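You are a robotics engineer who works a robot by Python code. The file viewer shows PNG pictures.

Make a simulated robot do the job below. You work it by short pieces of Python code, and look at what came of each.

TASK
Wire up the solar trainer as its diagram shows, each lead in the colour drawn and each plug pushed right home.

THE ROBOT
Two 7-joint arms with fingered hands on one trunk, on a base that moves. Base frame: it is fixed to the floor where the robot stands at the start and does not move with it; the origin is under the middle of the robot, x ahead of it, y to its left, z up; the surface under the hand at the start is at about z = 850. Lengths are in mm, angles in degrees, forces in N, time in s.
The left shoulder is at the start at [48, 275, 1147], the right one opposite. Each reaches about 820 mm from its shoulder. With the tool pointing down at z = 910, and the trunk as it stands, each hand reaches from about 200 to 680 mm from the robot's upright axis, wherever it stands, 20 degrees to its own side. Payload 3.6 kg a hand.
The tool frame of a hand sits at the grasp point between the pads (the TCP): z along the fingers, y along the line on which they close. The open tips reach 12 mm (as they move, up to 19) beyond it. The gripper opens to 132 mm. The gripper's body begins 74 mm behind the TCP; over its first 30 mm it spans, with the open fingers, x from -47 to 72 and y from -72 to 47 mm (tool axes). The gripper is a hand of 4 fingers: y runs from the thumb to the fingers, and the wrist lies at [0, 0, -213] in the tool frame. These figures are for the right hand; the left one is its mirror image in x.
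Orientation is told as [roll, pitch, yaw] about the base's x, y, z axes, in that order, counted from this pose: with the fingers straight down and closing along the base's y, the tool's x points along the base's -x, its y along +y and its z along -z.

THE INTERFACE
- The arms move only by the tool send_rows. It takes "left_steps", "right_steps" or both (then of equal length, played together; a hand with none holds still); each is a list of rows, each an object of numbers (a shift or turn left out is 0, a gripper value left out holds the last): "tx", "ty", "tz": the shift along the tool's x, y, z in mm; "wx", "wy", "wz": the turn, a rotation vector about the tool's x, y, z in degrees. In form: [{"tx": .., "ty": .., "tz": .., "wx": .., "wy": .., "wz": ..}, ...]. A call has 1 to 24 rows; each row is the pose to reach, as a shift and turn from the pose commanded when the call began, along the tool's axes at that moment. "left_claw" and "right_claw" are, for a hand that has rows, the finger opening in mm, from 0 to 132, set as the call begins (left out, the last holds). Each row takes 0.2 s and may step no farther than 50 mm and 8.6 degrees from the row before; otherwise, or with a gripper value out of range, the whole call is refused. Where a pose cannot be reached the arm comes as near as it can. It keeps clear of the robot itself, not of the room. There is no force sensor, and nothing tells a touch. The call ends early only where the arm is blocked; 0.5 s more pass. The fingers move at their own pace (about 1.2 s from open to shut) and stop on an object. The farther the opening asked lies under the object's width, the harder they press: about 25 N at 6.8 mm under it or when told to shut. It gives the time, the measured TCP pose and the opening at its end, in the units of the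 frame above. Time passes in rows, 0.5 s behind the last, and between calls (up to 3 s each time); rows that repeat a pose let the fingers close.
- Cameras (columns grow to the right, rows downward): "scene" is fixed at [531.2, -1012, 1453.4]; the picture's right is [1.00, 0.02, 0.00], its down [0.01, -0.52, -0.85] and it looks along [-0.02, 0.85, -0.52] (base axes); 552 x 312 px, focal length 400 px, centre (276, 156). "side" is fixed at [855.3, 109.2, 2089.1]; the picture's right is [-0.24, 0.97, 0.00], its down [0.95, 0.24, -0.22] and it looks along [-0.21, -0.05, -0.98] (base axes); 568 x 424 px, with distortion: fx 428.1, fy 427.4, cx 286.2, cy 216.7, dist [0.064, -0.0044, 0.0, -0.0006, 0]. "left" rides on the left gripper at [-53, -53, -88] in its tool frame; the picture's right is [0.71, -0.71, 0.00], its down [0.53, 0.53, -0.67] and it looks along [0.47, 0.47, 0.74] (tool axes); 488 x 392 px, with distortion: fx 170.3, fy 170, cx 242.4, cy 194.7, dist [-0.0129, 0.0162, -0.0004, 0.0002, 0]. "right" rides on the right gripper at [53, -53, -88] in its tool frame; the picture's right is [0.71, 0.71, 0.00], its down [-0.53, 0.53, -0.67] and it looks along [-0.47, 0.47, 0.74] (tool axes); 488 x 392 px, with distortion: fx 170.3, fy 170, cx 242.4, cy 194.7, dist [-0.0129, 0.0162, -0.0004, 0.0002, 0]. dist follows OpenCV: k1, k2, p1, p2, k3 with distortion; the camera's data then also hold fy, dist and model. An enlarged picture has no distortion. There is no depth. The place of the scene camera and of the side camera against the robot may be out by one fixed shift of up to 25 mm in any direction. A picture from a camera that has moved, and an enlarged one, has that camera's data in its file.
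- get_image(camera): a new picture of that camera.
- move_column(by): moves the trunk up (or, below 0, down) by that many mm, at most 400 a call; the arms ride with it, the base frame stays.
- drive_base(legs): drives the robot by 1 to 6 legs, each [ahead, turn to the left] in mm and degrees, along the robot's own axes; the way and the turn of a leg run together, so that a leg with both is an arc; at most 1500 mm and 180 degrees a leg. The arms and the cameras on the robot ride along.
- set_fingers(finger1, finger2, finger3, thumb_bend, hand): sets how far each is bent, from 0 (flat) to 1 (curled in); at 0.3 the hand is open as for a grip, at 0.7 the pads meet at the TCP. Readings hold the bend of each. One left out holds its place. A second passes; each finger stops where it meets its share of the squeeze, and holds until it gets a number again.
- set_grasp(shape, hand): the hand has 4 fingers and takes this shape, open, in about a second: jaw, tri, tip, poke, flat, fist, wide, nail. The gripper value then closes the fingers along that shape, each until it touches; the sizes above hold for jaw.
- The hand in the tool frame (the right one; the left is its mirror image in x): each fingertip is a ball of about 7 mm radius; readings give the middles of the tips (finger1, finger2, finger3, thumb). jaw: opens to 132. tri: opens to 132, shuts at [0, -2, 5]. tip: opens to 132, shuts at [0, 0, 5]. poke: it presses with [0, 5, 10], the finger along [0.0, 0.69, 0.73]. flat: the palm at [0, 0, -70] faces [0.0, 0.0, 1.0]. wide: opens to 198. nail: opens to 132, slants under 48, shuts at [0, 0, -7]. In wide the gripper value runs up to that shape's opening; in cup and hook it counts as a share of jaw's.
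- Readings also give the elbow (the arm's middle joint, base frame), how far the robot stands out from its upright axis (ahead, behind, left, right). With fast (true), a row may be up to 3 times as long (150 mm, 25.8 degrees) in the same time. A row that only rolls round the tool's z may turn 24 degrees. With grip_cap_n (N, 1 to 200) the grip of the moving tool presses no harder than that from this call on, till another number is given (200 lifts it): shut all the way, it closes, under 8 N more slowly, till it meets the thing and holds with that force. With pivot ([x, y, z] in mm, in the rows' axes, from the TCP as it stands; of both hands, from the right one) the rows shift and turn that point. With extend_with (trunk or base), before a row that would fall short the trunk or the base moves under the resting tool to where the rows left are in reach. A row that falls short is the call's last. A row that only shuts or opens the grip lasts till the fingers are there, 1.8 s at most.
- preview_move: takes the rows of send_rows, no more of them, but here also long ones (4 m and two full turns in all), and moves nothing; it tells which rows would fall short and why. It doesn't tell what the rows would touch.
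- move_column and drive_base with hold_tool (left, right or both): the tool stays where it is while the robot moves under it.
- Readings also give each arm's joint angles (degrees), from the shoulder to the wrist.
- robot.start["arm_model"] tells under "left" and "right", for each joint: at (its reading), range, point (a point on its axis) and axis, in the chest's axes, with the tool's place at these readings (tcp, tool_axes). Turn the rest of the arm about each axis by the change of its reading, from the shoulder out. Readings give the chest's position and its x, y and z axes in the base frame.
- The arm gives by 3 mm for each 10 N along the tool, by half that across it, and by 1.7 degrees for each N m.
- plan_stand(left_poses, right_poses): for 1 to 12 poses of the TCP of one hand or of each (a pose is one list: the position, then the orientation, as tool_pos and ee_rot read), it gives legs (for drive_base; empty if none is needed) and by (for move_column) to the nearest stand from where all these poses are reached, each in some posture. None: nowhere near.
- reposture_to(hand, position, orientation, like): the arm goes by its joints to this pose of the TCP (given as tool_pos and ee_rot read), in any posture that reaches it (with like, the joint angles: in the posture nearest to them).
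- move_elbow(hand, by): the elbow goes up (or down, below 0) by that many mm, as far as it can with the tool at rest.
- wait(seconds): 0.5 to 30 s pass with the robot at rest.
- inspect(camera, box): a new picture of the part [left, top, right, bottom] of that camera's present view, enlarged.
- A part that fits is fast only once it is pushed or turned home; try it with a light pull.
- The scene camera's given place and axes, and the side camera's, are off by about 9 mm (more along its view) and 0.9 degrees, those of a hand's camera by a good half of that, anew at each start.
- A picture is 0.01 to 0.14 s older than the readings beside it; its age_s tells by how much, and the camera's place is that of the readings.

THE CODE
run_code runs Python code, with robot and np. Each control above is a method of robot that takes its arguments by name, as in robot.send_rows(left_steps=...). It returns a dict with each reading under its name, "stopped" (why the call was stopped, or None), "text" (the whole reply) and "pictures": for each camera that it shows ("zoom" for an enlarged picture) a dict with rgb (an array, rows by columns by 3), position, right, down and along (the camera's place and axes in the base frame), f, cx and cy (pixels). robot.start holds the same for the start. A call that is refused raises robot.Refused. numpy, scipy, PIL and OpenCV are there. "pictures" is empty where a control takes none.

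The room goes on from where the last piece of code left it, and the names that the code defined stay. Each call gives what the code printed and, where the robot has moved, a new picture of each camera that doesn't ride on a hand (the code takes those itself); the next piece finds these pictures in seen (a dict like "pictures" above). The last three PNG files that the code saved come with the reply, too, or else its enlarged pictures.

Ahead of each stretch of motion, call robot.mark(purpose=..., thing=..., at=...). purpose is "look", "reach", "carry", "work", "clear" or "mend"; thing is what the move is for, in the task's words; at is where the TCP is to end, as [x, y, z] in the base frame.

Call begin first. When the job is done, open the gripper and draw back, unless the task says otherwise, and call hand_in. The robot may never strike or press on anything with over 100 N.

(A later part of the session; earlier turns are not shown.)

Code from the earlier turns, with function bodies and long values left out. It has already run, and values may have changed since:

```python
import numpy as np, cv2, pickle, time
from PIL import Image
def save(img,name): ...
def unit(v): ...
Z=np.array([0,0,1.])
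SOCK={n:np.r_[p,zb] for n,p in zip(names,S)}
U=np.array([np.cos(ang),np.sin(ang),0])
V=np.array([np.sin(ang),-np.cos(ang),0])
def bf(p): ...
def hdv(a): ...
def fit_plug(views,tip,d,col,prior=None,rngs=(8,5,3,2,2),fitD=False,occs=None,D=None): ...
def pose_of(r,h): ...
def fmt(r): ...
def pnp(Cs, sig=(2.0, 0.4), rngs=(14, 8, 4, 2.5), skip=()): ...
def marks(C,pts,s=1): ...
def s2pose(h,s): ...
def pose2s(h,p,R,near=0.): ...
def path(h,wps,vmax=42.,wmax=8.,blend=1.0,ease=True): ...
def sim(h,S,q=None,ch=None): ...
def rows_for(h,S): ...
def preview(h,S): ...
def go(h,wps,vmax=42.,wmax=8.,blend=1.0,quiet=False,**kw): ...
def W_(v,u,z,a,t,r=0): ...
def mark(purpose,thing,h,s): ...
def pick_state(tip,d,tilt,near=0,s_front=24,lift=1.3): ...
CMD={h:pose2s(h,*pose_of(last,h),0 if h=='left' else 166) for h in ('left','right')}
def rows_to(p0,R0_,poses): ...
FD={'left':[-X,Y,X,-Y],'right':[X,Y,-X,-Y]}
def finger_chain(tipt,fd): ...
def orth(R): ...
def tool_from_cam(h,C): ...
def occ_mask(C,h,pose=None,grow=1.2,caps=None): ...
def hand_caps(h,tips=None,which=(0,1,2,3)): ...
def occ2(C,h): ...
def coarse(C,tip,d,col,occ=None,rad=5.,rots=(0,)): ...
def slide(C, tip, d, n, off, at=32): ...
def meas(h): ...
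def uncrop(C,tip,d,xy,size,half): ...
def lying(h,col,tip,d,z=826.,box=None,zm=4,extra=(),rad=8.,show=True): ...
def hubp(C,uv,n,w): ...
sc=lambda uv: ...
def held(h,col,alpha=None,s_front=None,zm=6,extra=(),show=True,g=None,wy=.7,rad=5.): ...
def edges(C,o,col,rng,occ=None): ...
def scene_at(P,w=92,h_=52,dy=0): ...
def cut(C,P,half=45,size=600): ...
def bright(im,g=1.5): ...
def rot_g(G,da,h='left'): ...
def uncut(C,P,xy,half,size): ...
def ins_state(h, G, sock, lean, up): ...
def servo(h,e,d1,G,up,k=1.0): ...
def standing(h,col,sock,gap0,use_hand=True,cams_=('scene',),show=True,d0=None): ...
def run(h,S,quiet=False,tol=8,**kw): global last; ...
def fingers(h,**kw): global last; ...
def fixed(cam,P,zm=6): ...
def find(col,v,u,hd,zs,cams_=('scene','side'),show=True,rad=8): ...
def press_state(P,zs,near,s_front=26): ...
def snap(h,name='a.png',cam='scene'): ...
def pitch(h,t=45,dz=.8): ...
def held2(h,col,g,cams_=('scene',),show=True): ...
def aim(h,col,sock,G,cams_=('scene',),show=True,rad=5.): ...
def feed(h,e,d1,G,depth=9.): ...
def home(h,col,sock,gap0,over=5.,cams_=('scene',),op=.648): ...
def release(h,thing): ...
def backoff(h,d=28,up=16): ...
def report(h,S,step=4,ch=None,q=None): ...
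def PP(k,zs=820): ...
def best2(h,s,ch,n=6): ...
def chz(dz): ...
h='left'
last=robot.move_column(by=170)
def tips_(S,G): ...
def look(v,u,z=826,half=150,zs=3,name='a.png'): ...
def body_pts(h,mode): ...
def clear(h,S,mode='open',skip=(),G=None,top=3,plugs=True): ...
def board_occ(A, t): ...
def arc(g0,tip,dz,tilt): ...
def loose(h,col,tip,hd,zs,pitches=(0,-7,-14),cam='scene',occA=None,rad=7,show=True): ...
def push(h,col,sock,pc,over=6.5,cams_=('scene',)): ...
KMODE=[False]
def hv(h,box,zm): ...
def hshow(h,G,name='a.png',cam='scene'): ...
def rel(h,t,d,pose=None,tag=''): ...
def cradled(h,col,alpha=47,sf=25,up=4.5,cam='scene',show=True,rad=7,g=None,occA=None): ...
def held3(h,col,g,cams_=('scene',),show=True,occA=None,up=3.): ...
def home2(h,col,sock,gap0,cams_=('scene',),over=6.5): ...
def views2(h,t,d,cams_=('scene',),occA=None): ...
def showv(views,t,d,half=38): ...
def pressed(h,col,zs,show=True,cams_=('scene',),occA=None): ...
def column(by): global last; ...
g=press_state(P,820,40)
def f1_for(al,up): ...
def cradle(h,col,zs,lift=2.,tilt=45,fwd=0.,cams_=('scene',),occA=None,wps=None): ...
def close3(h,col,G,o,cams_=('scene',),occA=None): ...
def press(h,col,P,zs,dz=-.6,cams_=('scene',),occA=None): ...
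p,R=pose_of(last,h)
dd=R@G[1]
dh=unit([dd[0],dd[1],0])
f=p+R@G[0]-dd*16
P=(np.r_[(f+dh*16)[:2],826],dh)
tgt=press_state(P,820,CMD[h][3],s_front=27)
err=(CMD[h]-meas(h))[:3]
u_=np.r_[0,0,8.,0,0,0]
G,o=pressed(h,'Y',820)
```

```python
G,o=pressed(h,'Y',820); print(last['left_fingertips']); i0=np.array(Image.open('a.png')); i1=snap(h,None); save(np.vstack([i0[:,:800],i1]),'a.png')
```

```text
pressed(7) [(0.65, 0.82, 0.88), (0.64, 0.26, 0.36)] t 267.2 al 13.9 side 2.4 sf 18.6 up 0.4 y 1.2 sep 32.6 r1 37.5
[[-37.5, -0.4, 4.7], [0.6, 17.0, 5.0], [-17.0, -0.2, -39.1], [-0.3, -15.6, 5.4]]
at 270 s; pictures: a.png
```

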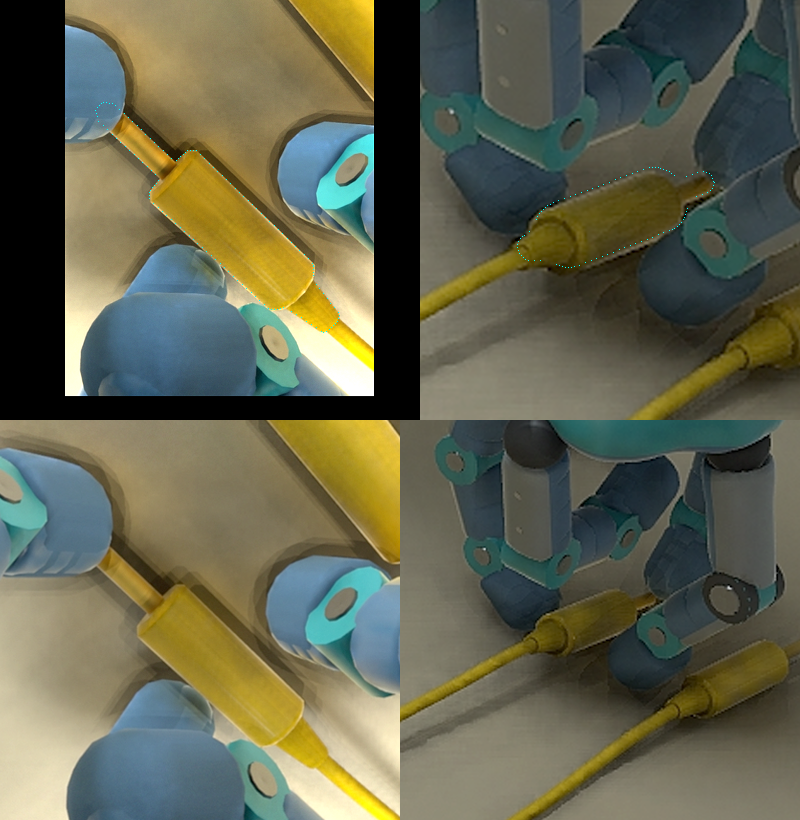

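```python
p,R=pose_of(last,h); dd=R@G[1]; dh=unit([dd[0],dd[1],0]); f=p+R@G[0]-dd*16; P=(np.r_[(f+dh*16)[:2],826],dh)
hov=press_state(P,820,CMD[h][3],27)+[0,0,20,0,0,0]
run(h,[CMD[h]+[0,0,8,0,0,0],hov])
P=loose(h,'Y',P[0],np.degrees(np.arctan2(dh@U,dh@V)),820)
```

```text
t 271.0 at [850.7 335.3 846.6] [64.1  4.9  0.2] err [ 0.4  2.3 -2.1] q [ 85  40 -86  39 -84  81   4]
   0 [868.  371.2 826.2] hd 62.0 pitch 0.8 [(0.75, 0.86, 0.88), (0.0, 0.65, 0.64)]
   -7 [868.  371.2 826.1] hd 62.1 pitch 0.7 [(0.74, 0.85, 0.88), (0.0, 0.65, 0.64)]
   -14 [868.  371.2 826.1] hd 62.1 pitch 0.6 [(0.75, 0.83, 0.88), (0.0, 0.64, 0.64)]
at 271 s; pictures: scene, side, a.png
```

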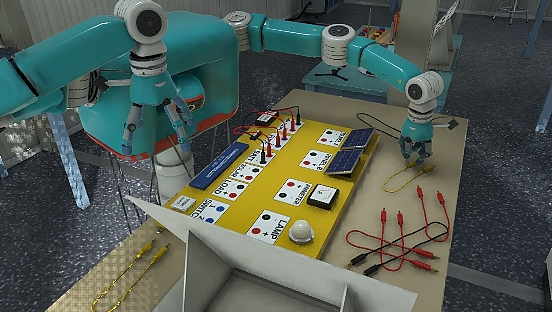

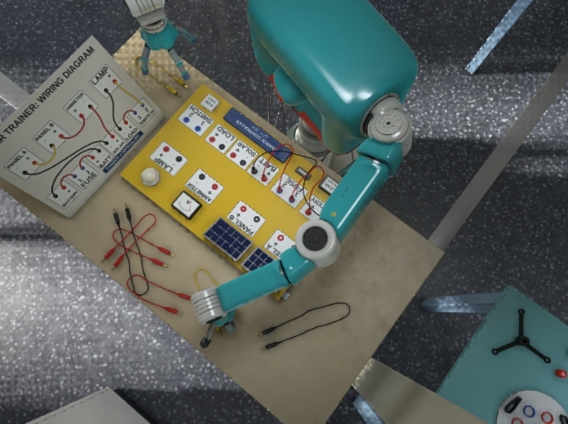

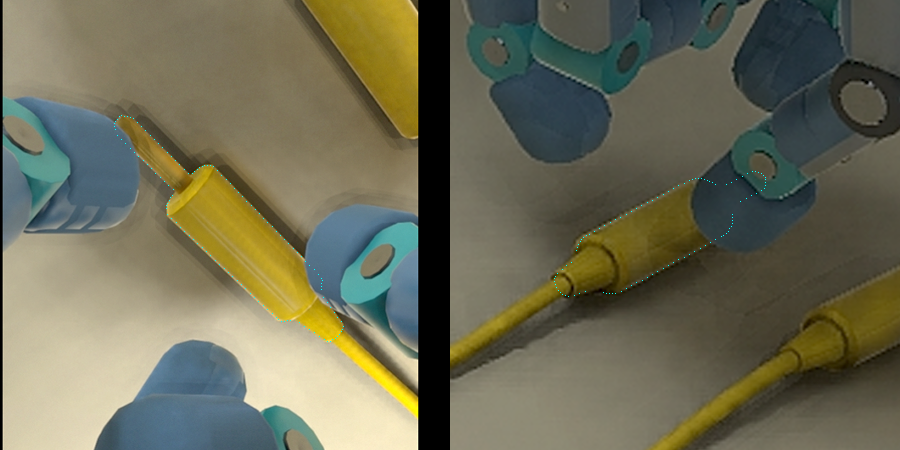

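```python
tgt=press_state(P,820,CMD[h][3],26.5); tgt[:3]-=V*.6+U*1.5; tgt[2]=827.0
a=tgt+[0,0,7.2,0,0,0]
run(h,[CMD[h]*.4+a*.6,a,a*.5+tgt*.5,tgt]); G,o=pressed(h,'Y',820)
```

```text
t 272.3 at [847.6 333.  827.6] [62.2  5.1  0.3] err [0.1 0.9 0.6] q [ 83  40 -86  40 -84  79   3]
pressed(14) [(0.33, 0.83, 0.9), (0.09, 0.65, 0.5)] t 272.3 al 21.2 side 4.0 sf 26.4 up 5.5 y -3.7 sep 34.5 r1 38.9
at 273 s; pictures: scene, side, a.png
```

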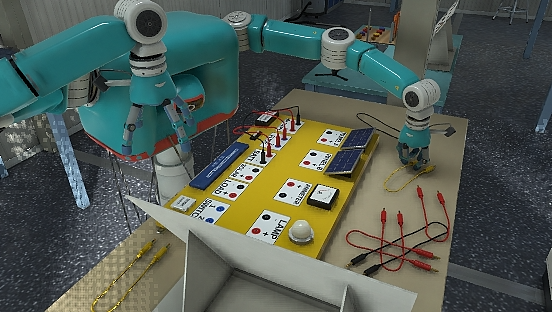

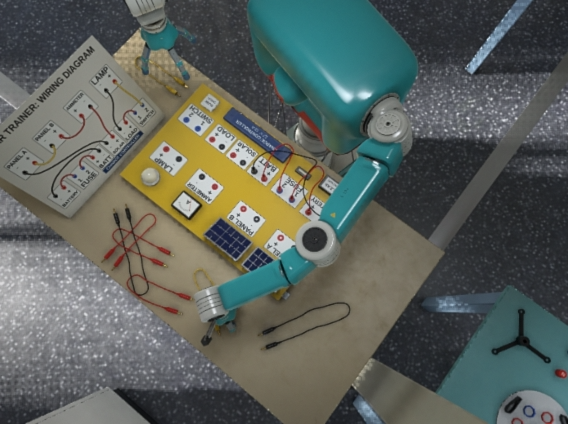

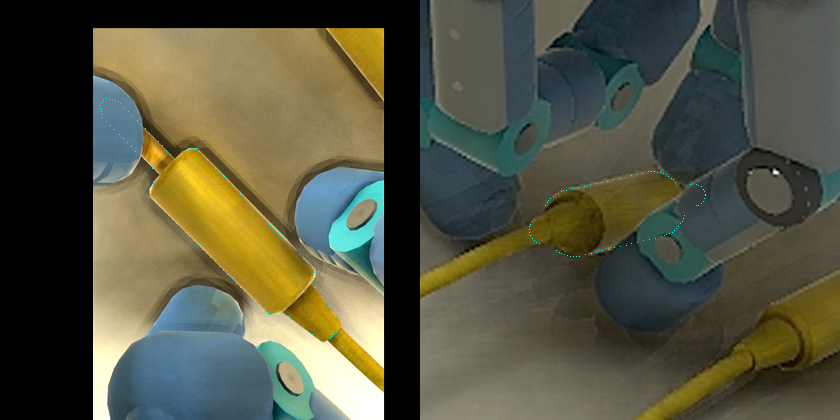

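```python
def cradle(h,col,zs,lift=7.,tilt=45,fwd=0.,cams_=('scene',),occA=None):
    fingers(h,finger2=.677,thumb_bend=.677)
    G,o=pressed(h,col,zs,cams_=cams_,occA=occA)
    assert o['up']>1.8 and 21<o['sf']<29.5 and o['sep']>21.3, 'cradle'
    s0=CMD[h].copy(); D=np.r_[Z*lift+hdv(s0[3])*fwd,0,tilt-s0[4],0]
    kz=[.3,.58,.78,.9,.97,1.]; kt=[.12,.30,.5,.7,.88,1.]
    S=[s0+np.r_[D[:3]*a,D[3:]*b] for a,b in zip(kz,kt)]
    pv=preview(h,S); assert 'every row' in pv, pv
    run(h,S); G,o=cradled(h,col,43,cam=cams_[0] if cams_ else None)
    assert o['up']>.5 and 20<o['sf']<30 and 33<o['al']<56 and abs(o['side'])<10, 'pitched'
    return G,o
def f1_for(al,up): return .613 if al<44 else .616
G,o=cradle(h,'Y',820)
```

```text
t 274.0 f1 r 37.8 z 4.4 | f2 10.9 z 5.1 | th -11.9 z 4.8 [0.51, 0.68, 1.0, 0.66]
pressed(14) [(0.42, 0.84, 0.98), (0.0, 0.21, 0.0)] t 274.0 al 17.0 side 1.8 sf 23.9 up 3.0 y -0.2 sep 22.8 r1 37.8
t 276.8 at [846.9 334.1 833.1] [61.8 44.8  0. ] err [-0.6  1.9 -0.9] q [  89   31 -106   53 -110   85   32]
held [(0.86, 0.69, 0.65)] t 276.8 al 44.7 side 3.6 sf 26.4 up -5.6 y 0.4 sep 23.2 r1 37.8
Traceback (most recent call last):
  File "code165", line 13, in <module>
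    G,o=cradle(h,'Y',820)
        ~~~~~~^^^^^^^^^^^
  File "code165", line 10, in cradle
    assert o['up']>.5 and 20<o['sf']<30 and 33<o['al']<56 and abs(o['side'])<10, 'pitched'
           ^^^^^^^^^^^^^^^^^^^^^^^^^^^^^^^^^^^^^^^^^^^^^^^^^^^^^^^^^^^^^^^^^^^^
AssertionError: pitched
at 277 s; pictures: scene, side, a.png
```

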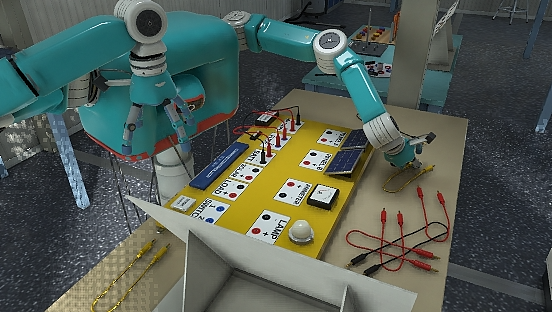

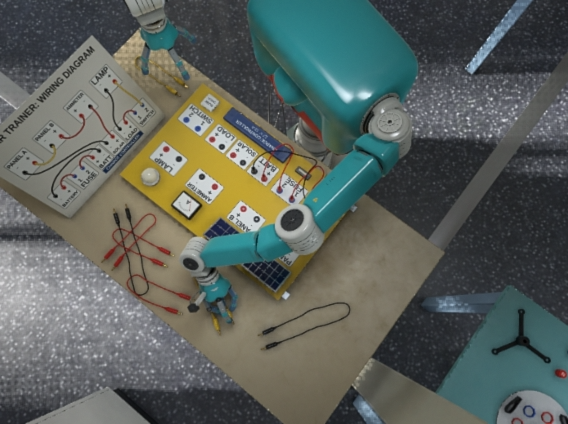

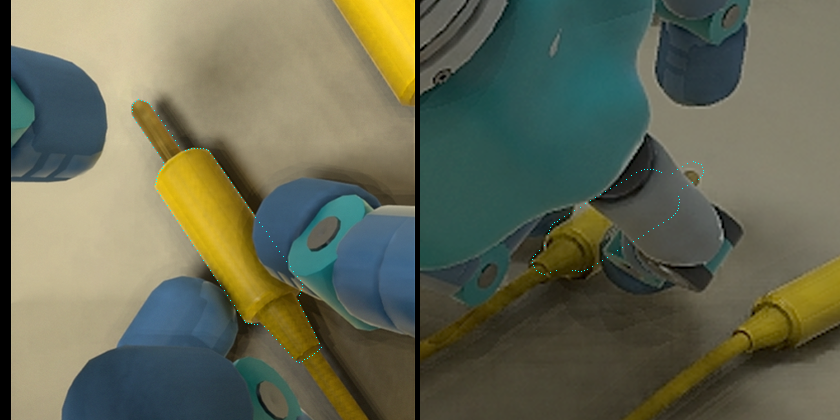

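```python
fingers(h,finger2=.645,thumb_bend=.645)
p,R=pose_of(last,h); dd=R@G[1]; dh=unit([dd[0],dd[1],0]); t_=np.r_[(p+R@G[0])[:2],826]
hov=press_state((t_,dh),820,CMD[h][3],26.5)+[0,0,20,0,0,0]
go(h,[hov])
P=loose(h,'Y',t_,np.degrees(np.arctan2(dh@U,dh@V)),820,pitches=(0,))
tgt=press_state(P,820,CMD[h][3],27); tgt[:3]-=V*.4+U*1.3; tgt[2]=826.8
a=tgt+[0,0,7.2,0,0,0]
run(h,[CMD[h]*.4+a*.6,a,a*.5+tgt*.5,tgt]); G,o=pressed(h,'Y',820)
```

```text
t 277.8 f1 r 37.8 z 4.4 | f2 17.2 z 5.9 | th -16.2 z 5.4 [0.51, 0.64, 1.0, 0.64]
t 279.6 at [847.3 329.2 847.4] [66.3  5.   0.2] err [-0.2  2.4 -1.3] q [ 85  40 -86  41 -84  81   8]
   0 [862.5 373.7 826. ] hd 65.5 pitch -0.1 [(0.27, 0.8, 0.87), (0.0, 0.44, 0.62)]
t 280.8 at [844.  334.3 828.2] [65.7  5.4 -0.1] err [-0.4  1.1  1.4] q [ 83  41 -86  42 -85  79   8]
pressed(14) [(0.25, 0.74, 0.91), (0.0, 0.42, 0.29)] t 280.8 al 20.9 side 4.1 sf 27.6 up 4.4 y -3.7 sep 32.8 r1 39.8
at 281 s; pictures: scene, side, a.png
```

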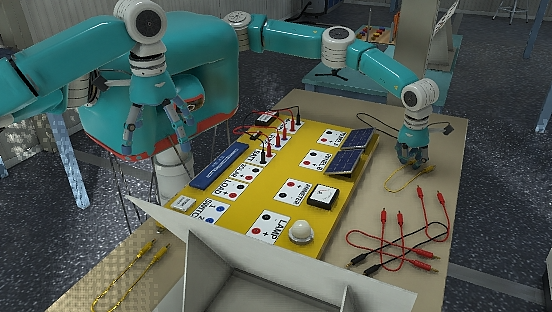

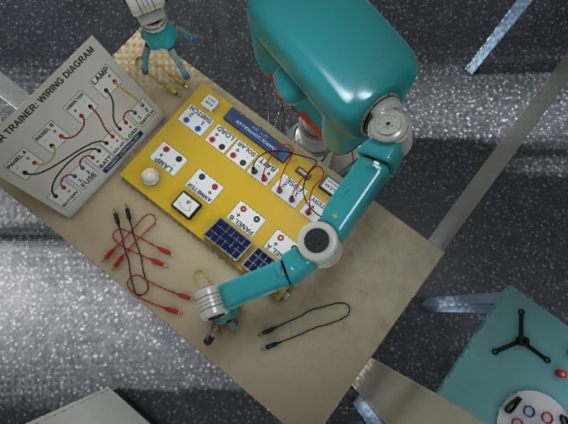

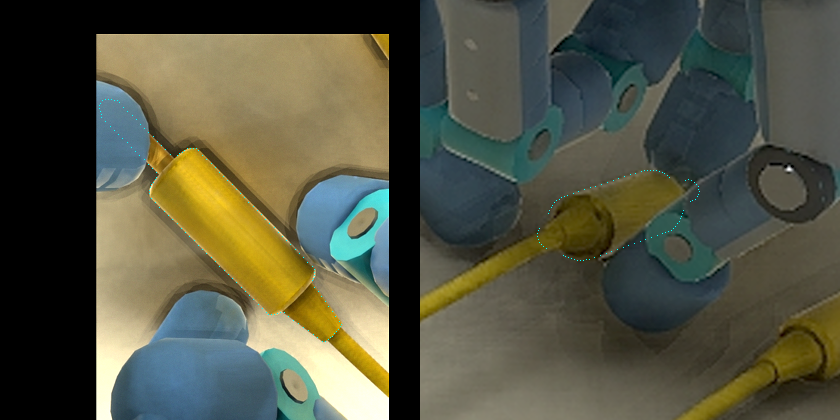

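```python
def centre(h,o):
    s=CMD[h].copy(); sg=1 if h=='left' else 1
    p,R=s2pose(h,s); yv=R[:,1].copy(); yv[2]=0; sh=unit(yv)*o['y']*.9
    c=s[:3]+hdv(s[3])*37; n=s[:3]+sh; dv=c-n; hd=np.degrees(np.arctan2(dv@U,dv@V)); s[3]+=(hd-s[3]+180)%360-180; s[:3]=n
    run(h,[s])
centre(h,o)
fingers(h,finger2=.682,thumb_bend=.682)
G,o=pressed(h,'Y',820)
```

```text
t 281.6 at [847.4 332.9 827.1] [70.6  5.4  0.1] err [0.  1.  0.3] q [ 83  39 -86  38 -84  80  10]
t 282.9 f1 r 37.3 z 4.6 | f2 9.5 z 5.3 | th -7.5 z 6.0 [0.52, 0.68, 1.0, 0.7]
pressed(14) [(0.36, 0.55, 0.0), (0.0, 0.24, 0.0)] t 282.9 al 22.6 side -4.0 sf 23.3 up 7.4 y 2.3 sep 17.0 r1 37.3
at 283 s; pictures: scene, side, a.png
```

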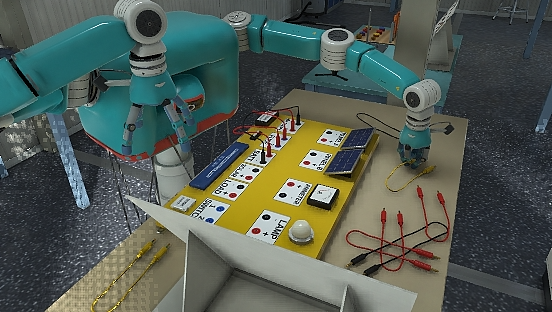

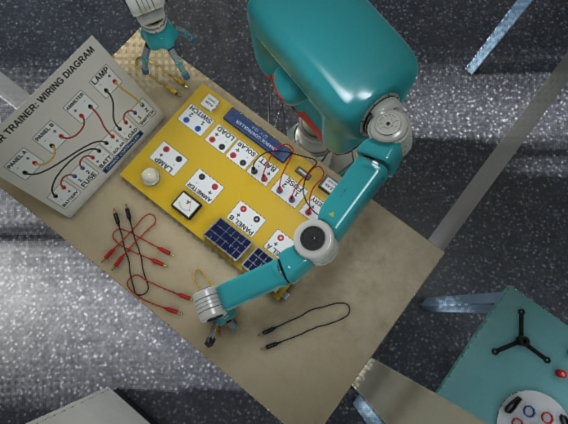

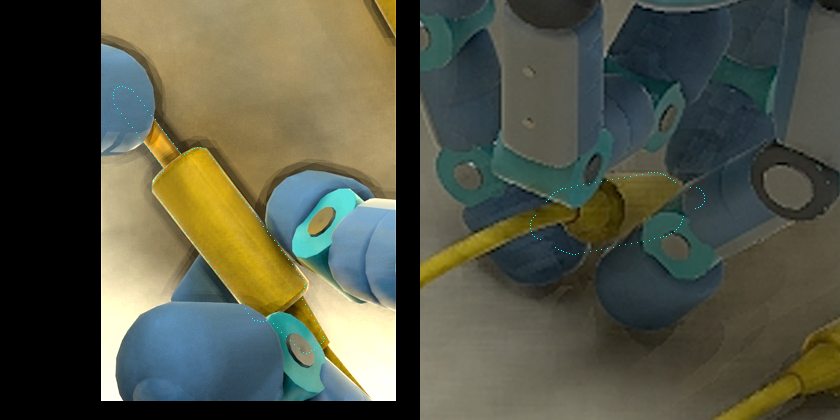

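```python
fingers(h,finger2=.68,thumb_bend=.68)
G,o=pressed(h,'Y',820); i0=np.array(Image.open('a.png'))
```

```text
t 284.5 f1 r 38.3 z 5.2 | f2 12.7 z 6.7 | th -7.4 z 7.0 [0.51, 0.65, 1.0, 0.7]
pressed(14) [(0.14, 0.49, 0.27), (0.0, 0.06, -1)] t 284.5 al 20.9 side 6.4 sf 22.5 up 5.4 y -5.5 sep 20.1 r1 38.3
at 286 s; pictures: scene, side, a.png
```

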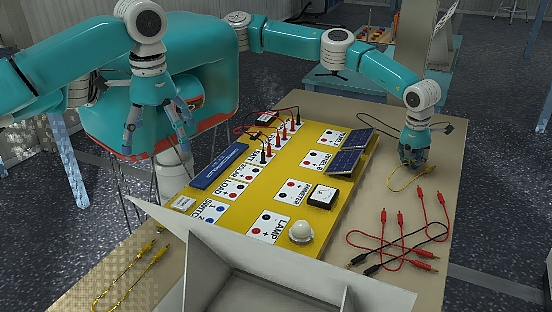

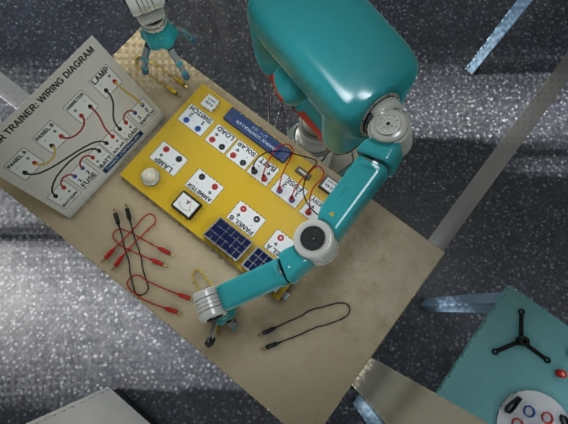

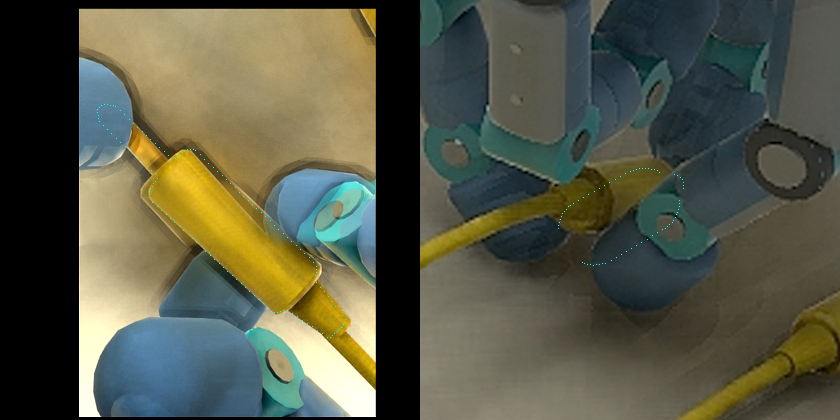

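```python
last=robot.wait(seconds=.5); print(last['clock'],last['left_fingertips'],last['left_bend'])
i1=snap(h,None); G,o=pressed(h,'Y',820); i0=np.array(Image.open('a.png')); save(np.vstack([i0[:,:800],i1]),'a.png')
```

```text
288.2 [[-39.1, 0.5, 6.3], [-0.3, 11.3, 5.0], [-17.0, -0.2, -39.1], [0.1, -7.0, 5.4]] [0.51, 0.68, 1.0, 0.7]
pressed(14) [(0.46, 0.61, 0.31), (0.0, 0.12, 0.0)] t 288.2 al 22.7 side -0.7 sf 21.8 up 6.4 y 0.6 sep 18.3 r1 39.1
at 288 s; pictures: scene, side, a.png
```

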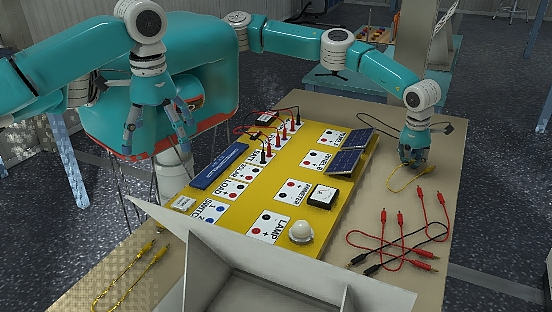

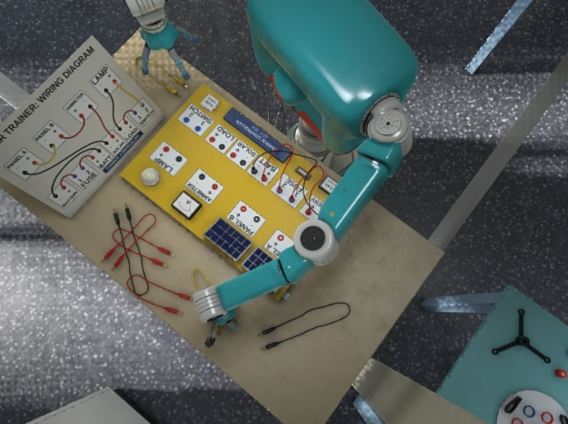

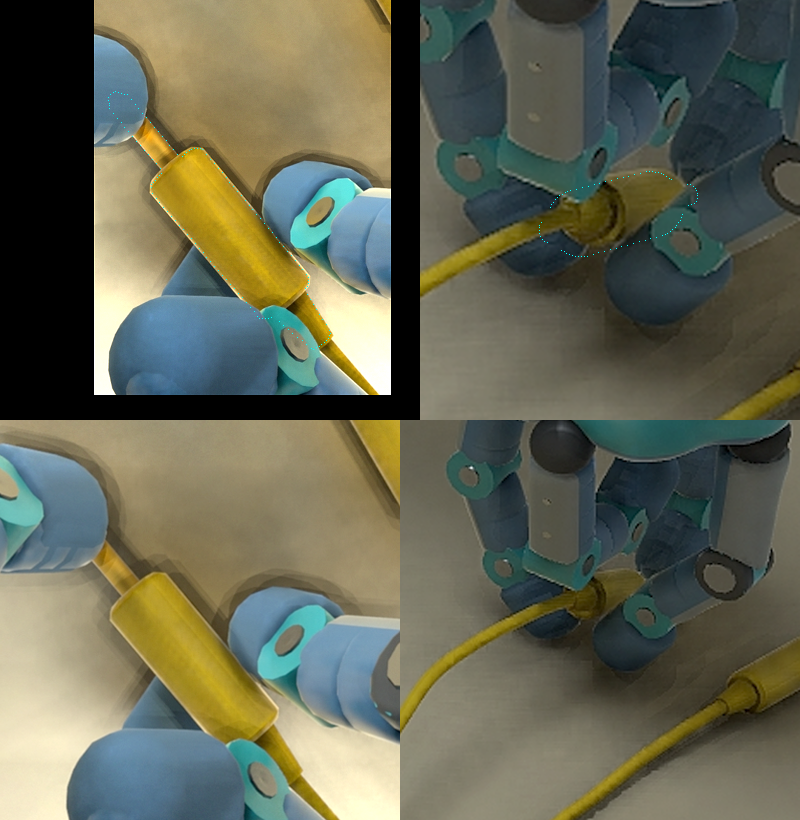

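```python
def pitch2(h,lift=7.,tilt=40,fwd=0.):
    s0=CMD[h].copy(); D=np.r_[Z*lift+hdv(s0[3])*fwd,0,tilt-s0[4],0]
    kz=[.3,.58,.78,.9,.97,1.]; kt=[.12,.30,.5,.7,.88,1.]
    S=[s0+np.r_[D[:3]*a,D[3:]*b] for a,b in zip(kz,kt)]
    pv=preview(h,S); assert 'every row' in pv, pv
    run(h,S)
pitch2(h,7,38); G,o=cradled(h,'Y',38,sf=22,up=8); print(last['left_fingertips'],last['left_bend'])
```

```text
t 289.7 at [847.2 332.2 832.8] [70.7 37.9  0.1] err [-0.1  0.4 -1. ] q [  88   28 -102   40 -103   86   29]
held [(0.67, 0.76, 0.3)] t 289.7 al 37.6 side -3.3 sf 20.5 up 9.6 y -0.3 sep 18.1 r1 39.1
[[-39.1, 0.5, 6.3], [0.4, 10.4, 5.1], [-17.0, -0.2, -39.1], [-0.2, -7.7, 5.9]] [0.51, 0.68, 1.0, 0.7]
at 290 s; pictures: scene, side, a.png
```

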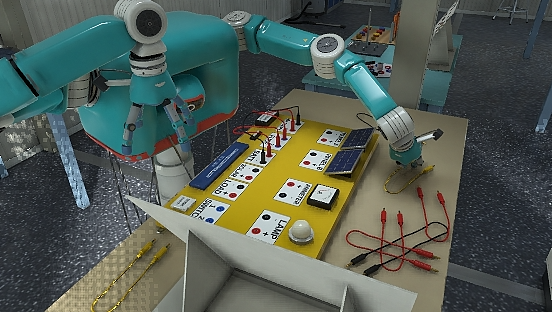

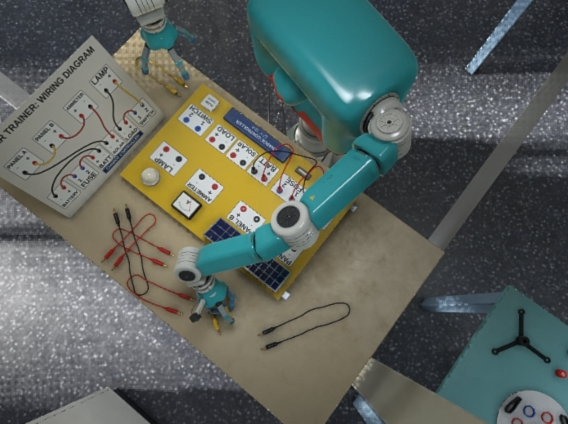

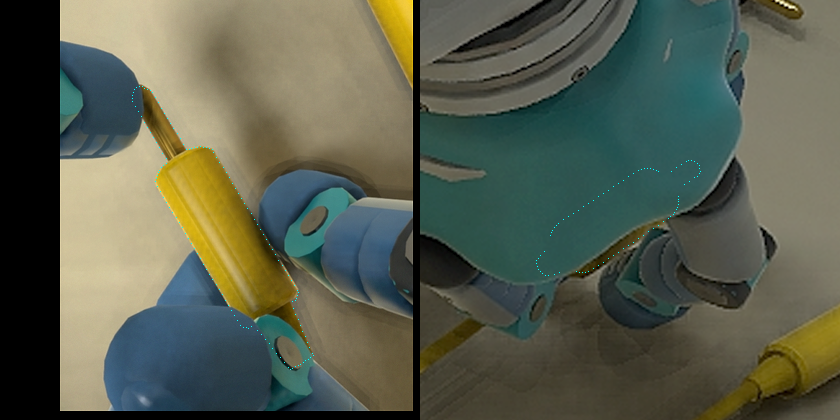

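```python
fingers(h,thumb_bend=.679); G,o=cradled(h,'Y',40,sf=21,up=6); print(last['left_fingertips'],last['left_bend'])
```

```text
t 290.6 f1 r 39.1 z 6.3 | f2 10.4 z 5.1 | th -12.2 z 5.6 [0.51, 0.68, 1.0, 0.68]
held [(0.55, 0.95, 0.34)] t 290.6 al 33.1 side -4.9 sf 22.7 up 6.1 y 0.4 sep 22.6 r1 39.1
[[-39.1, 0.5, 6.3], [0.4, 10.4, 5.1], [-17.0, -0.2, -39.1], [0.1, -12.2, 5.6]] [0.51, 0.68, 1.0, 0.68]
at 291 s; pictures: scene, side, a.png
```

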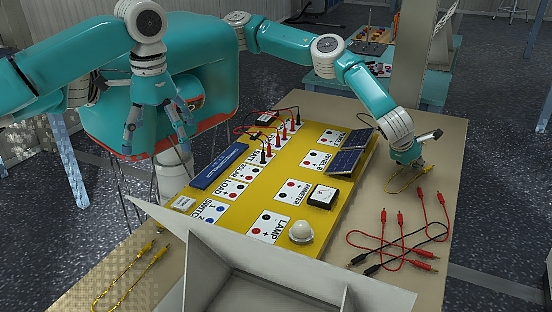

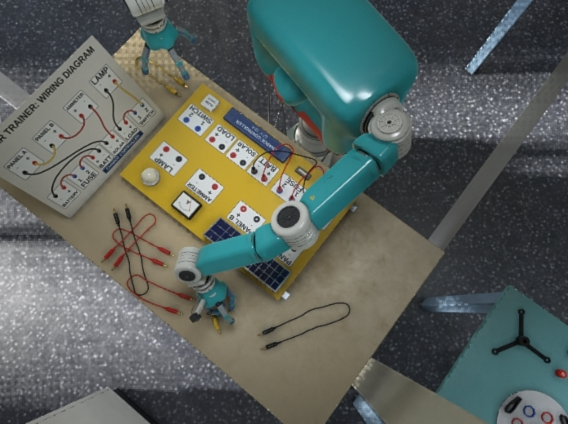

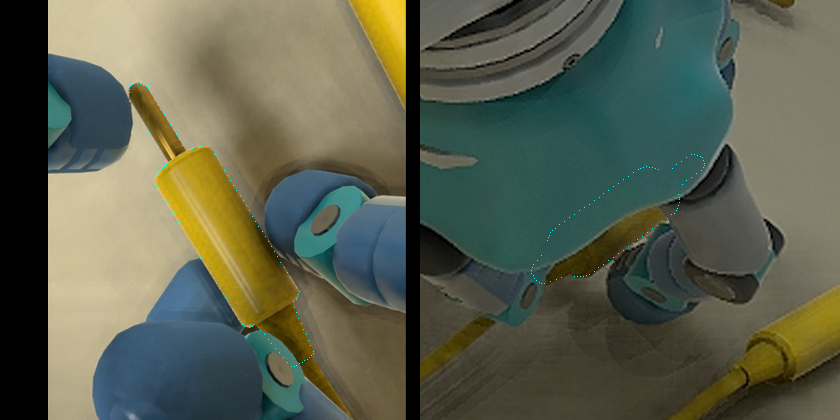

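```python
fingers(h,finger1=.608); G,o=held3(h,'Y',rot_g(G,8,h))
```

```text
t 291.9 f1 r 22.0 z 5.5 | f2 10.8 z 5.0 | th -12.2 z 4.7 [0.6, 0.68, 1.0, 0.67]
grip [(0.61, 0.42, 0.18)] t 291.9 al 55.4 side -9.5 sf 20.3 up 5.1 y -0.2 sep 23.0 r1 22.0
at 292 s; pictures: scene, side, a.png
```

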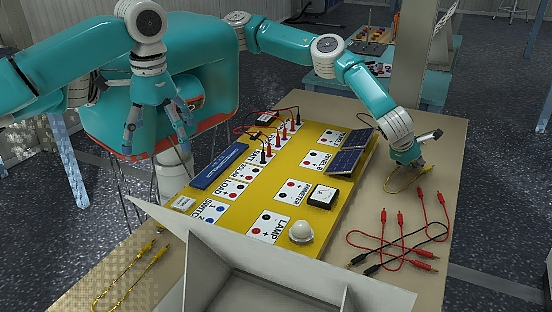

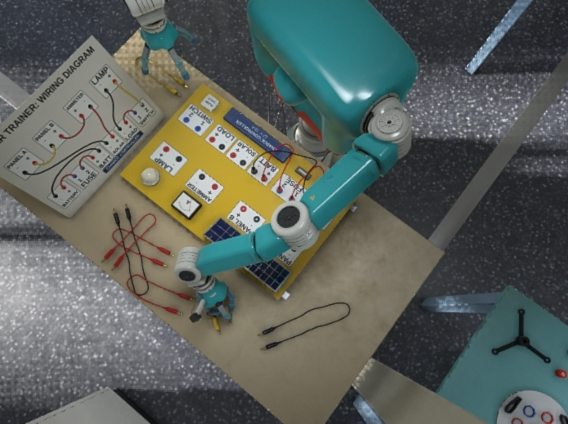

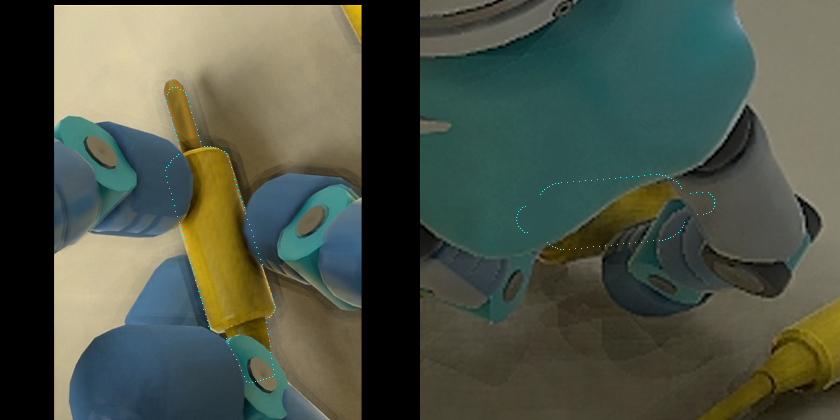

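```python
def held4(h,col,g,cams_=('scene',),occA=None,als=(36,42,48,54),show=True,verbose=False):
    p,R=pose_of(last,h); tips=np.array(last[h+'_fingertips']); c=(tips[1]+tips[3])/2; cw=p+R@c
    views,occs=views2(h,p+R@g[0],R@g[1],cams_,occA); B=views[0]
    ta,da=coarse(B,p+R@g[0],R@g[1],col,occs[0],rots=(-12,-8,-4,0,4,8,12),rad=6)
    ta,da,q=fit_plug([B],ta,da,col,prior=lambda t,d:np.r_[((cw-t)-d*((cw-t)@d))@R[:,1]/.5,(d-R@g[1])/.2],occs=occs[:1],rngs=(6,4,3,2))
    n_=unit(np.cross(ta-B['position'],da)); best=None      # the axis lies in this plane through the camera
    for al in als:
        a=np.radians(al); d=R@(FD[h][0]*np.cos(a)+Z*np.sin(a)); d=unit(d-R[:,1]*(d@n_)/(R[:,1]@n_))
        nn=R@(FD[h][0]*np.sin(a)-Z*np.cos(a)); c0=cw+nn*((B['position']-cw)@n_)/(nn@n_)
        r=unit(ta-B['position']); k=np.linalg.lstsq(np.stack([d,-r],1),B['position']-c0,rcond=None)[0]; t=c0+d*k[0]
        t1,d1,q=fit_plug(views,t,d,col,prior=lambda t_,d_:np.r_[((cw-t_)-d_*((cw-t_)@d_))@R[:,1]/.7,(d_-d)/.08],occs=occs,rngs=(3,3,2,2))
        sc=sum(a[0]*.7+a[1]*2+max(a[2],0)*.5 for a in q)
        if verbose: rel(h,t1,d1,tag='  %d %.2f %s'%(al,sc,q))
        if best is None or sc>best[0]: best=(sc,t1,d1,q)
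    _,t1,d1,q=best; G,o=rel(h,t1,d1,tag='grip %s'%q)
    if show: showv(views,t1,d1)
    return G,o
G,o=held4(h,'Y',G,verbose=True)
```

```text
36 1.82 [(0.79, 0.53, 0.18), (0.0, 0.06, 0.0)] t 291.9 al 47.2 side -13.5 sf 21.1 up 3.1 y 1.3 sep 23.0 r1 22.0
  42 1.56 [(0.88, 0.41, 0.25), (0.0, 0.0, 0.0)] t 291.9 al 48.9 side -12.4 sf 21.5 up 3.3 y 1.1 sep 23.0 r1 22.0
  48 1.77 [(0.79, 0.54, 0.2), (0.0, 0.02, 0.0)] t 291.9 al 47.3 side -13.4 sf 21.1 up 3.1 y 1.3 sep 23.0 r1 22.0
  54 1.49 [(0.94, 0.36, 0.23), (0.0, 0.0, 0.0)] t 291.9 al 53.2 side -9.7 sf 22.2 up 4.6 y 0.2 sep 23.0 r1 22.0
grip [(0.79, 0.53, 0.18), (0.0, 0.06, 0.0)] t 291.9 al 47.2 side -13.5 sf 21.1 up 3.1 y 1.3 sep 23.0 r1 22.0
at 292 s; pictures: a.png
```

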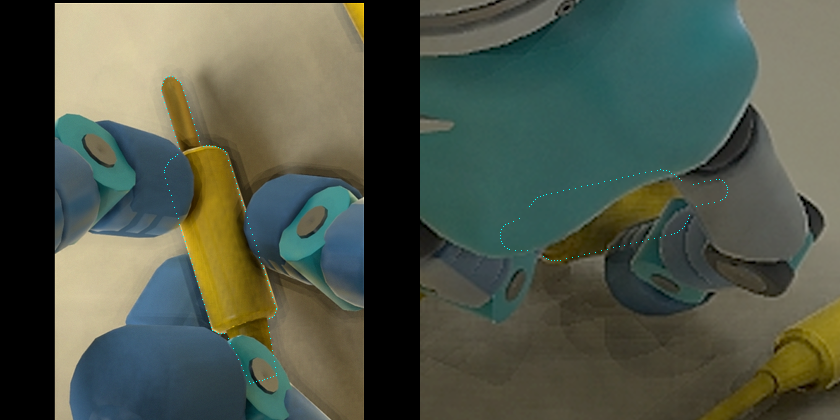

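```python
fingers(h,finger2=.683,thumb_bend=.683); G,o=held4(h,'Y',G,verbose=True)
```

```text
t 293.2 f1 r 22.5 z 4.5 | f2 10.5 z 4.3 | th -10.7 z 3.6 [0.6, 0.69, 1.0, 0.67]
  36 1.62 [(0.6, 0.42, 0.29), (0.0, 0.11, 0.0)] t 293.2 al 46.2 side -5.6 sf 19.4 up 5.0 y -0.1 sep 21.2 r1 22.5
  42 1.56 [(0.61, 0.43, 0.3), (0.0, 0.06, 0.0)] t 293.2 al 47.8 side -4.7 sf 19.7 up 5.3 y -0.3 sep 21.2 r1 22.5
  48 1.54 [(0.59, 0.49, 0.3), (0.0, 0.0, 0.0)] t 293.2 al 49.4 side -3.7 sf 20.0 up 5.6 y -0.5 sep 21.2 r1 22.5
  54 1.45 [(0.76, 0.46, 0.0), (0.0, 0.0, 0.0)] t 293.2 al 53.3 side -1.7 sf 21.7 up 5.4 y -0.4 sep 21.2 r1 22.5
grip [(0.6, 0.42, 0.29), (0.0, 0.11, 0.0)] t 293.2 al 46.2 side -5.6 sf 19.4 up 5.0 y -0.1 sep 21.2 r1 22.5
at 294 s; pictures: scene, side, a.png
```

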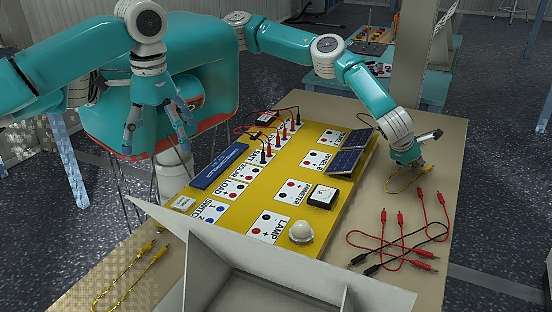

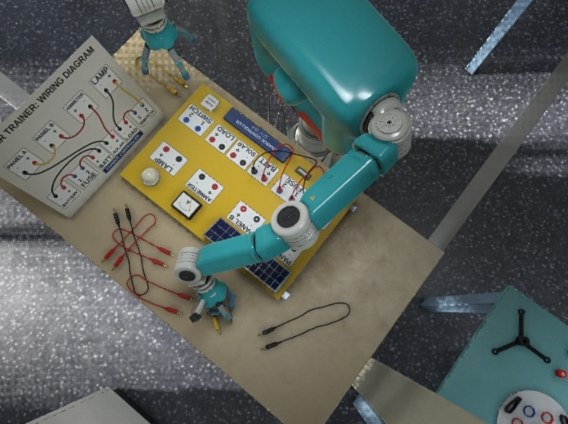

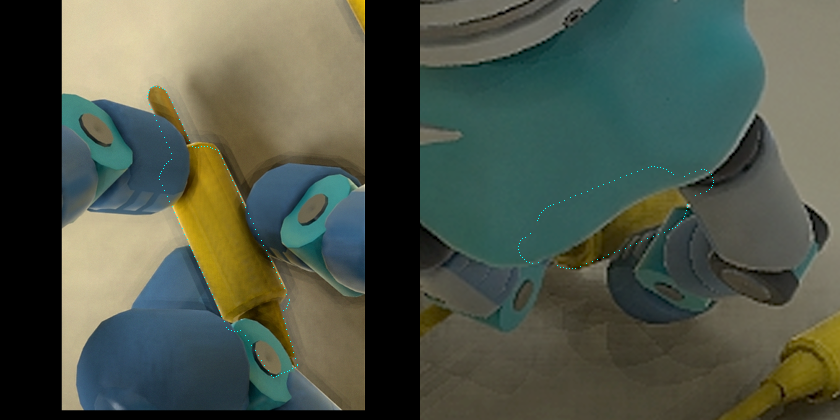

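```python
hs=ins_state(h,G,'PA+',75,8); print(bf(hs[:3]),hs[3:])
wps=[W_(835,334,885,72,24),W_(745,335,950,74,-15),W_(635,327,942,75,-40),hs+[0,0,22,0,0,0],hs]
S=path(h,[CMD[h]]+wps,vmax=34); _=report(h,S,3); cl=clear(h,S[1:],'grip',G=G,top=4); print(preview(h,S),cl)
assert cl[0][0]>5
mark('carry','yellow lead to PANEL A +',h,hs)
go(h,wps,vmax=34)
e,d1,G,views=aim(h,'Y','PA+',G); _=rel(h,SOCK['PA+']+e,d1)
look(760,310,half=150,name='b.png')
```

```text
[588.22 319.63 892.13] [ 75.   -43.78   5.57]
rows 14 max err 0.0 min margin 29
[844 332 847] [71. 34.] [  89   31 -101   44 -100   86   28] 0.0 elbow [ 578  376 1110] wrist [ 804  216 1027]
[808 334 905] [73. 12.] [ 93  50 -92  64 -85  85  28] 0.0 elbow [ 570  468 1164] wrist [ 794  290 1118]
[755 335 941] [ 74. -10.] [ 90  66 -85  78 -68  80  26] 0.0 elbow [ 539  550 1178] wrist [ 766  371 1156]
[670 330 944] [ 75. -32.] [ 79  82 -78  98 -52  67  23] 0.0 elbow [ 483  628 1168] wrist [ 701  441 1130]
[593 320 904] [ 75. -43.] [ 67  88 -77 111 -42  55  17] 0.0 elbow [ 452  658 1152] wrist [ 645  462 1062]
[588 320 892] [ 75. -44.] [ 65  88 -77 111 -42  54  16] 0.0 elbow [ 453  658 1147] wrist [ 642  462 1049]
every row is in reach [(8.0, 'board', 12, 'pin'), (28.1, 'pan1', 12, 'cam'), (30.0, 'pan2', 12, 'cam'), (35.6, 'pan0', 12, 'cam')]
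t 298.2 at [588.3 321.9 892.2] [ 74.9 -44.1   5.7] err [0.1 2.2 0. ] q [ 61  88 -72 112 -44  56  18]
t 298.2 pnp [ 0.6 -0.2  1. ] 7 | tip-socket [-1.26 -1.49  5.77] lean [-2.8 -5. ] [(0.58, 0.58, 0.27), (0.76, 0.52, 0.56)] | in hand [-27.4  -3.2  29.2] shift [0.4 0.5 3.2] off [-4.2  0.3 -3.3]
 t 298.2 al 51.5 side -4.3 sf 21.8 up 4.1 y -0.1 sep 20.1 r1 23.6
at 298 s; pictures: scene, side, a.png, b.png
```

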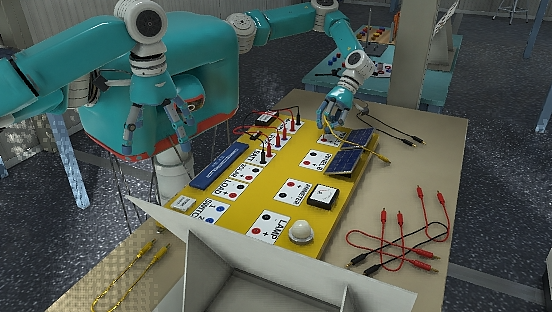

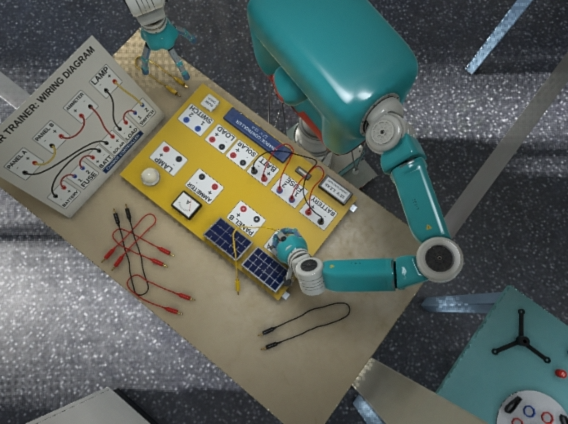

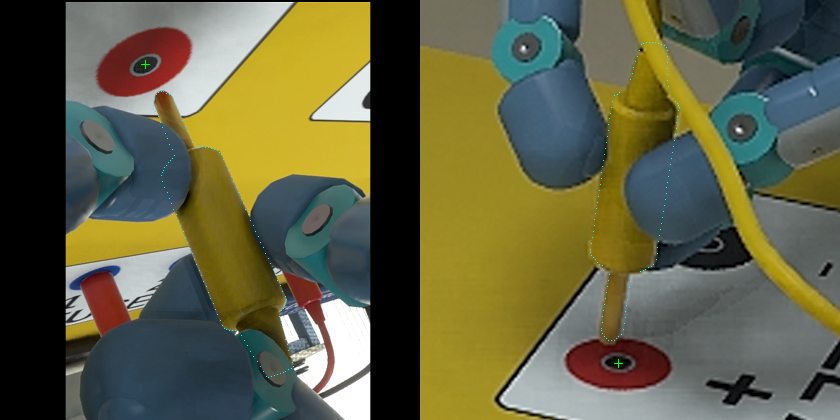

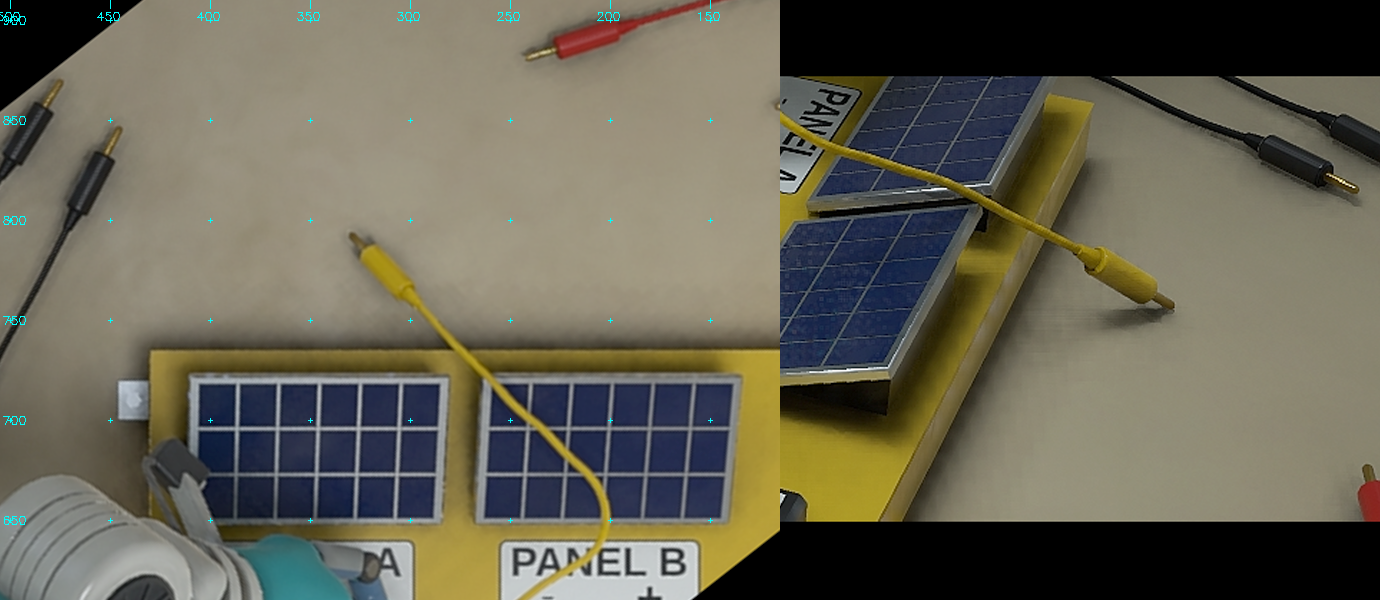

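```python
def feed(h,e,d1,G,depth=8.):
    s1=servo(h,e,d1,G,3.5); big=abs(d1[2])<np.cos(np.radians(4))
    run(h,([s1+[0,0,1,0,0,0]] if big else [])+[s1,s1-[0,0,2,0,0,0],s1-[0,0,4.5,0,0,0]]+[s1-[0,0,z,0,0,0] for z in (8,3.5+depth)])
mark('work','yellow plug into PANEL A +',h,hs-[0,0,15,0,0,0])
feed(h,e,d1,G,depth=8.); t1,d1,gap,_=standing(h,'Y','PA+',10)
```

```text
t 299.9 at [587.4 319.5 877.9] [ 75.5 -38.5   4.2] err [-0.3  1.5  0. ] q [ 65  87 -76 114 -51  53  23]
t 299.9 PA+ gap 11.19 lean [-1.85 -1.51] [(0.16, 0.53, 0.01), (0.47, 0.34, 0.31)] pinch rel. socket [-2.44 -5.9  27.89]
at 301 s; pictures: scene, side, a.png
```

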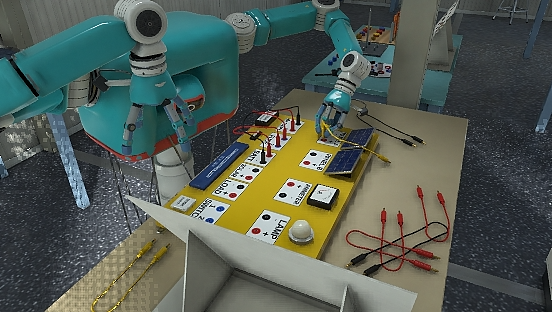

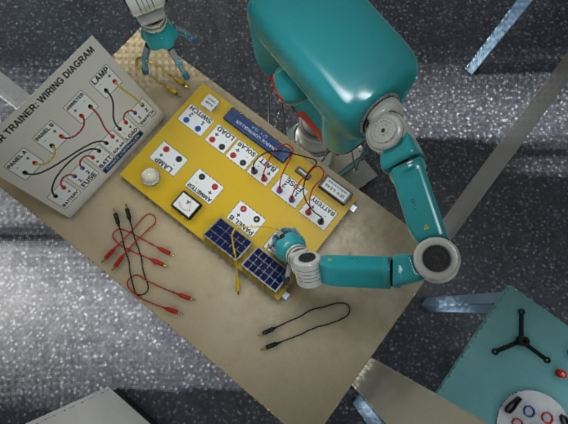

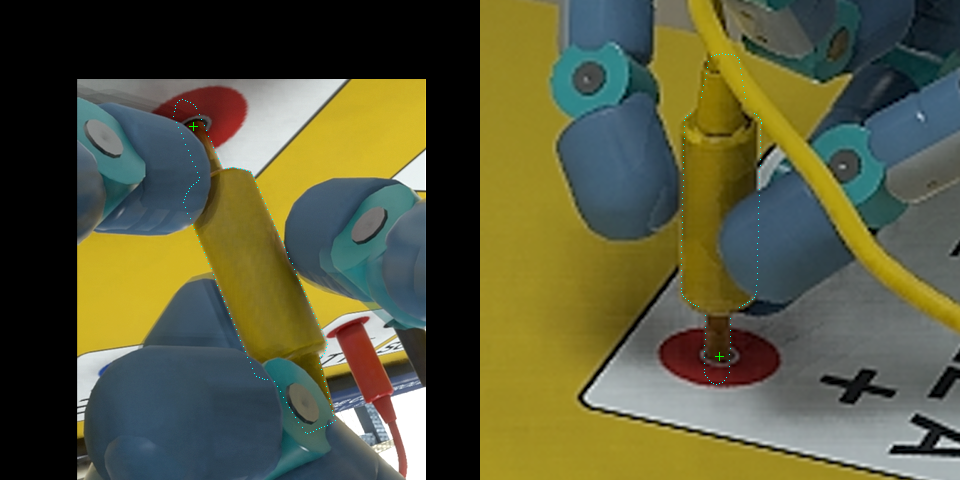

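```python
gap=home2(h,'Y','PA+',10.5,over=7.)
look(760,310,half=150,name='b.png')
```

```text
t 302.1 f1 r 29.7 z 6.2 | f2 17.2 z 5.7 | th -17.4 z 4.9 [0.56, 0.64, 1.0, 0.64]
t 302.1 PA+ gap 11.13 lean [-1.77 -1.68] [(0.35, 0.61, 0.12), (0.53, 0.66, 0.12)] pinch rel. socket [-2.41 -5.98 27.83]
t 303.0 PA+ gap 11.14 lean [ 2.5  -2.54] [(0.15, 0.62, 0.61), (0.53, 0.89, 0.56)] pinch rel. socket [-1.9  -2.23 49.11]
tips off the shoulder place [-4.24  0.27 -0.75]
Traceback (most recent call last):
  File "code177", line 1, in <module>
    gap=home2(h,'Y','PA+',10.5,over=7.)
  File "code142", line 11, in home2
    assert 3<gap<12.5 and abs(d1[2])>.99 and np.linalg.norm(off)<3.2, 'plug not standing'
           ^^^^^^^^^^^^^^^^^^^^^^^^^^^^^^^^^^^^^^^^^^^^^^^^^^^^^^^^^
AssertionError: plug not standing
at 303 s; pictures: scene, side, a.png
```

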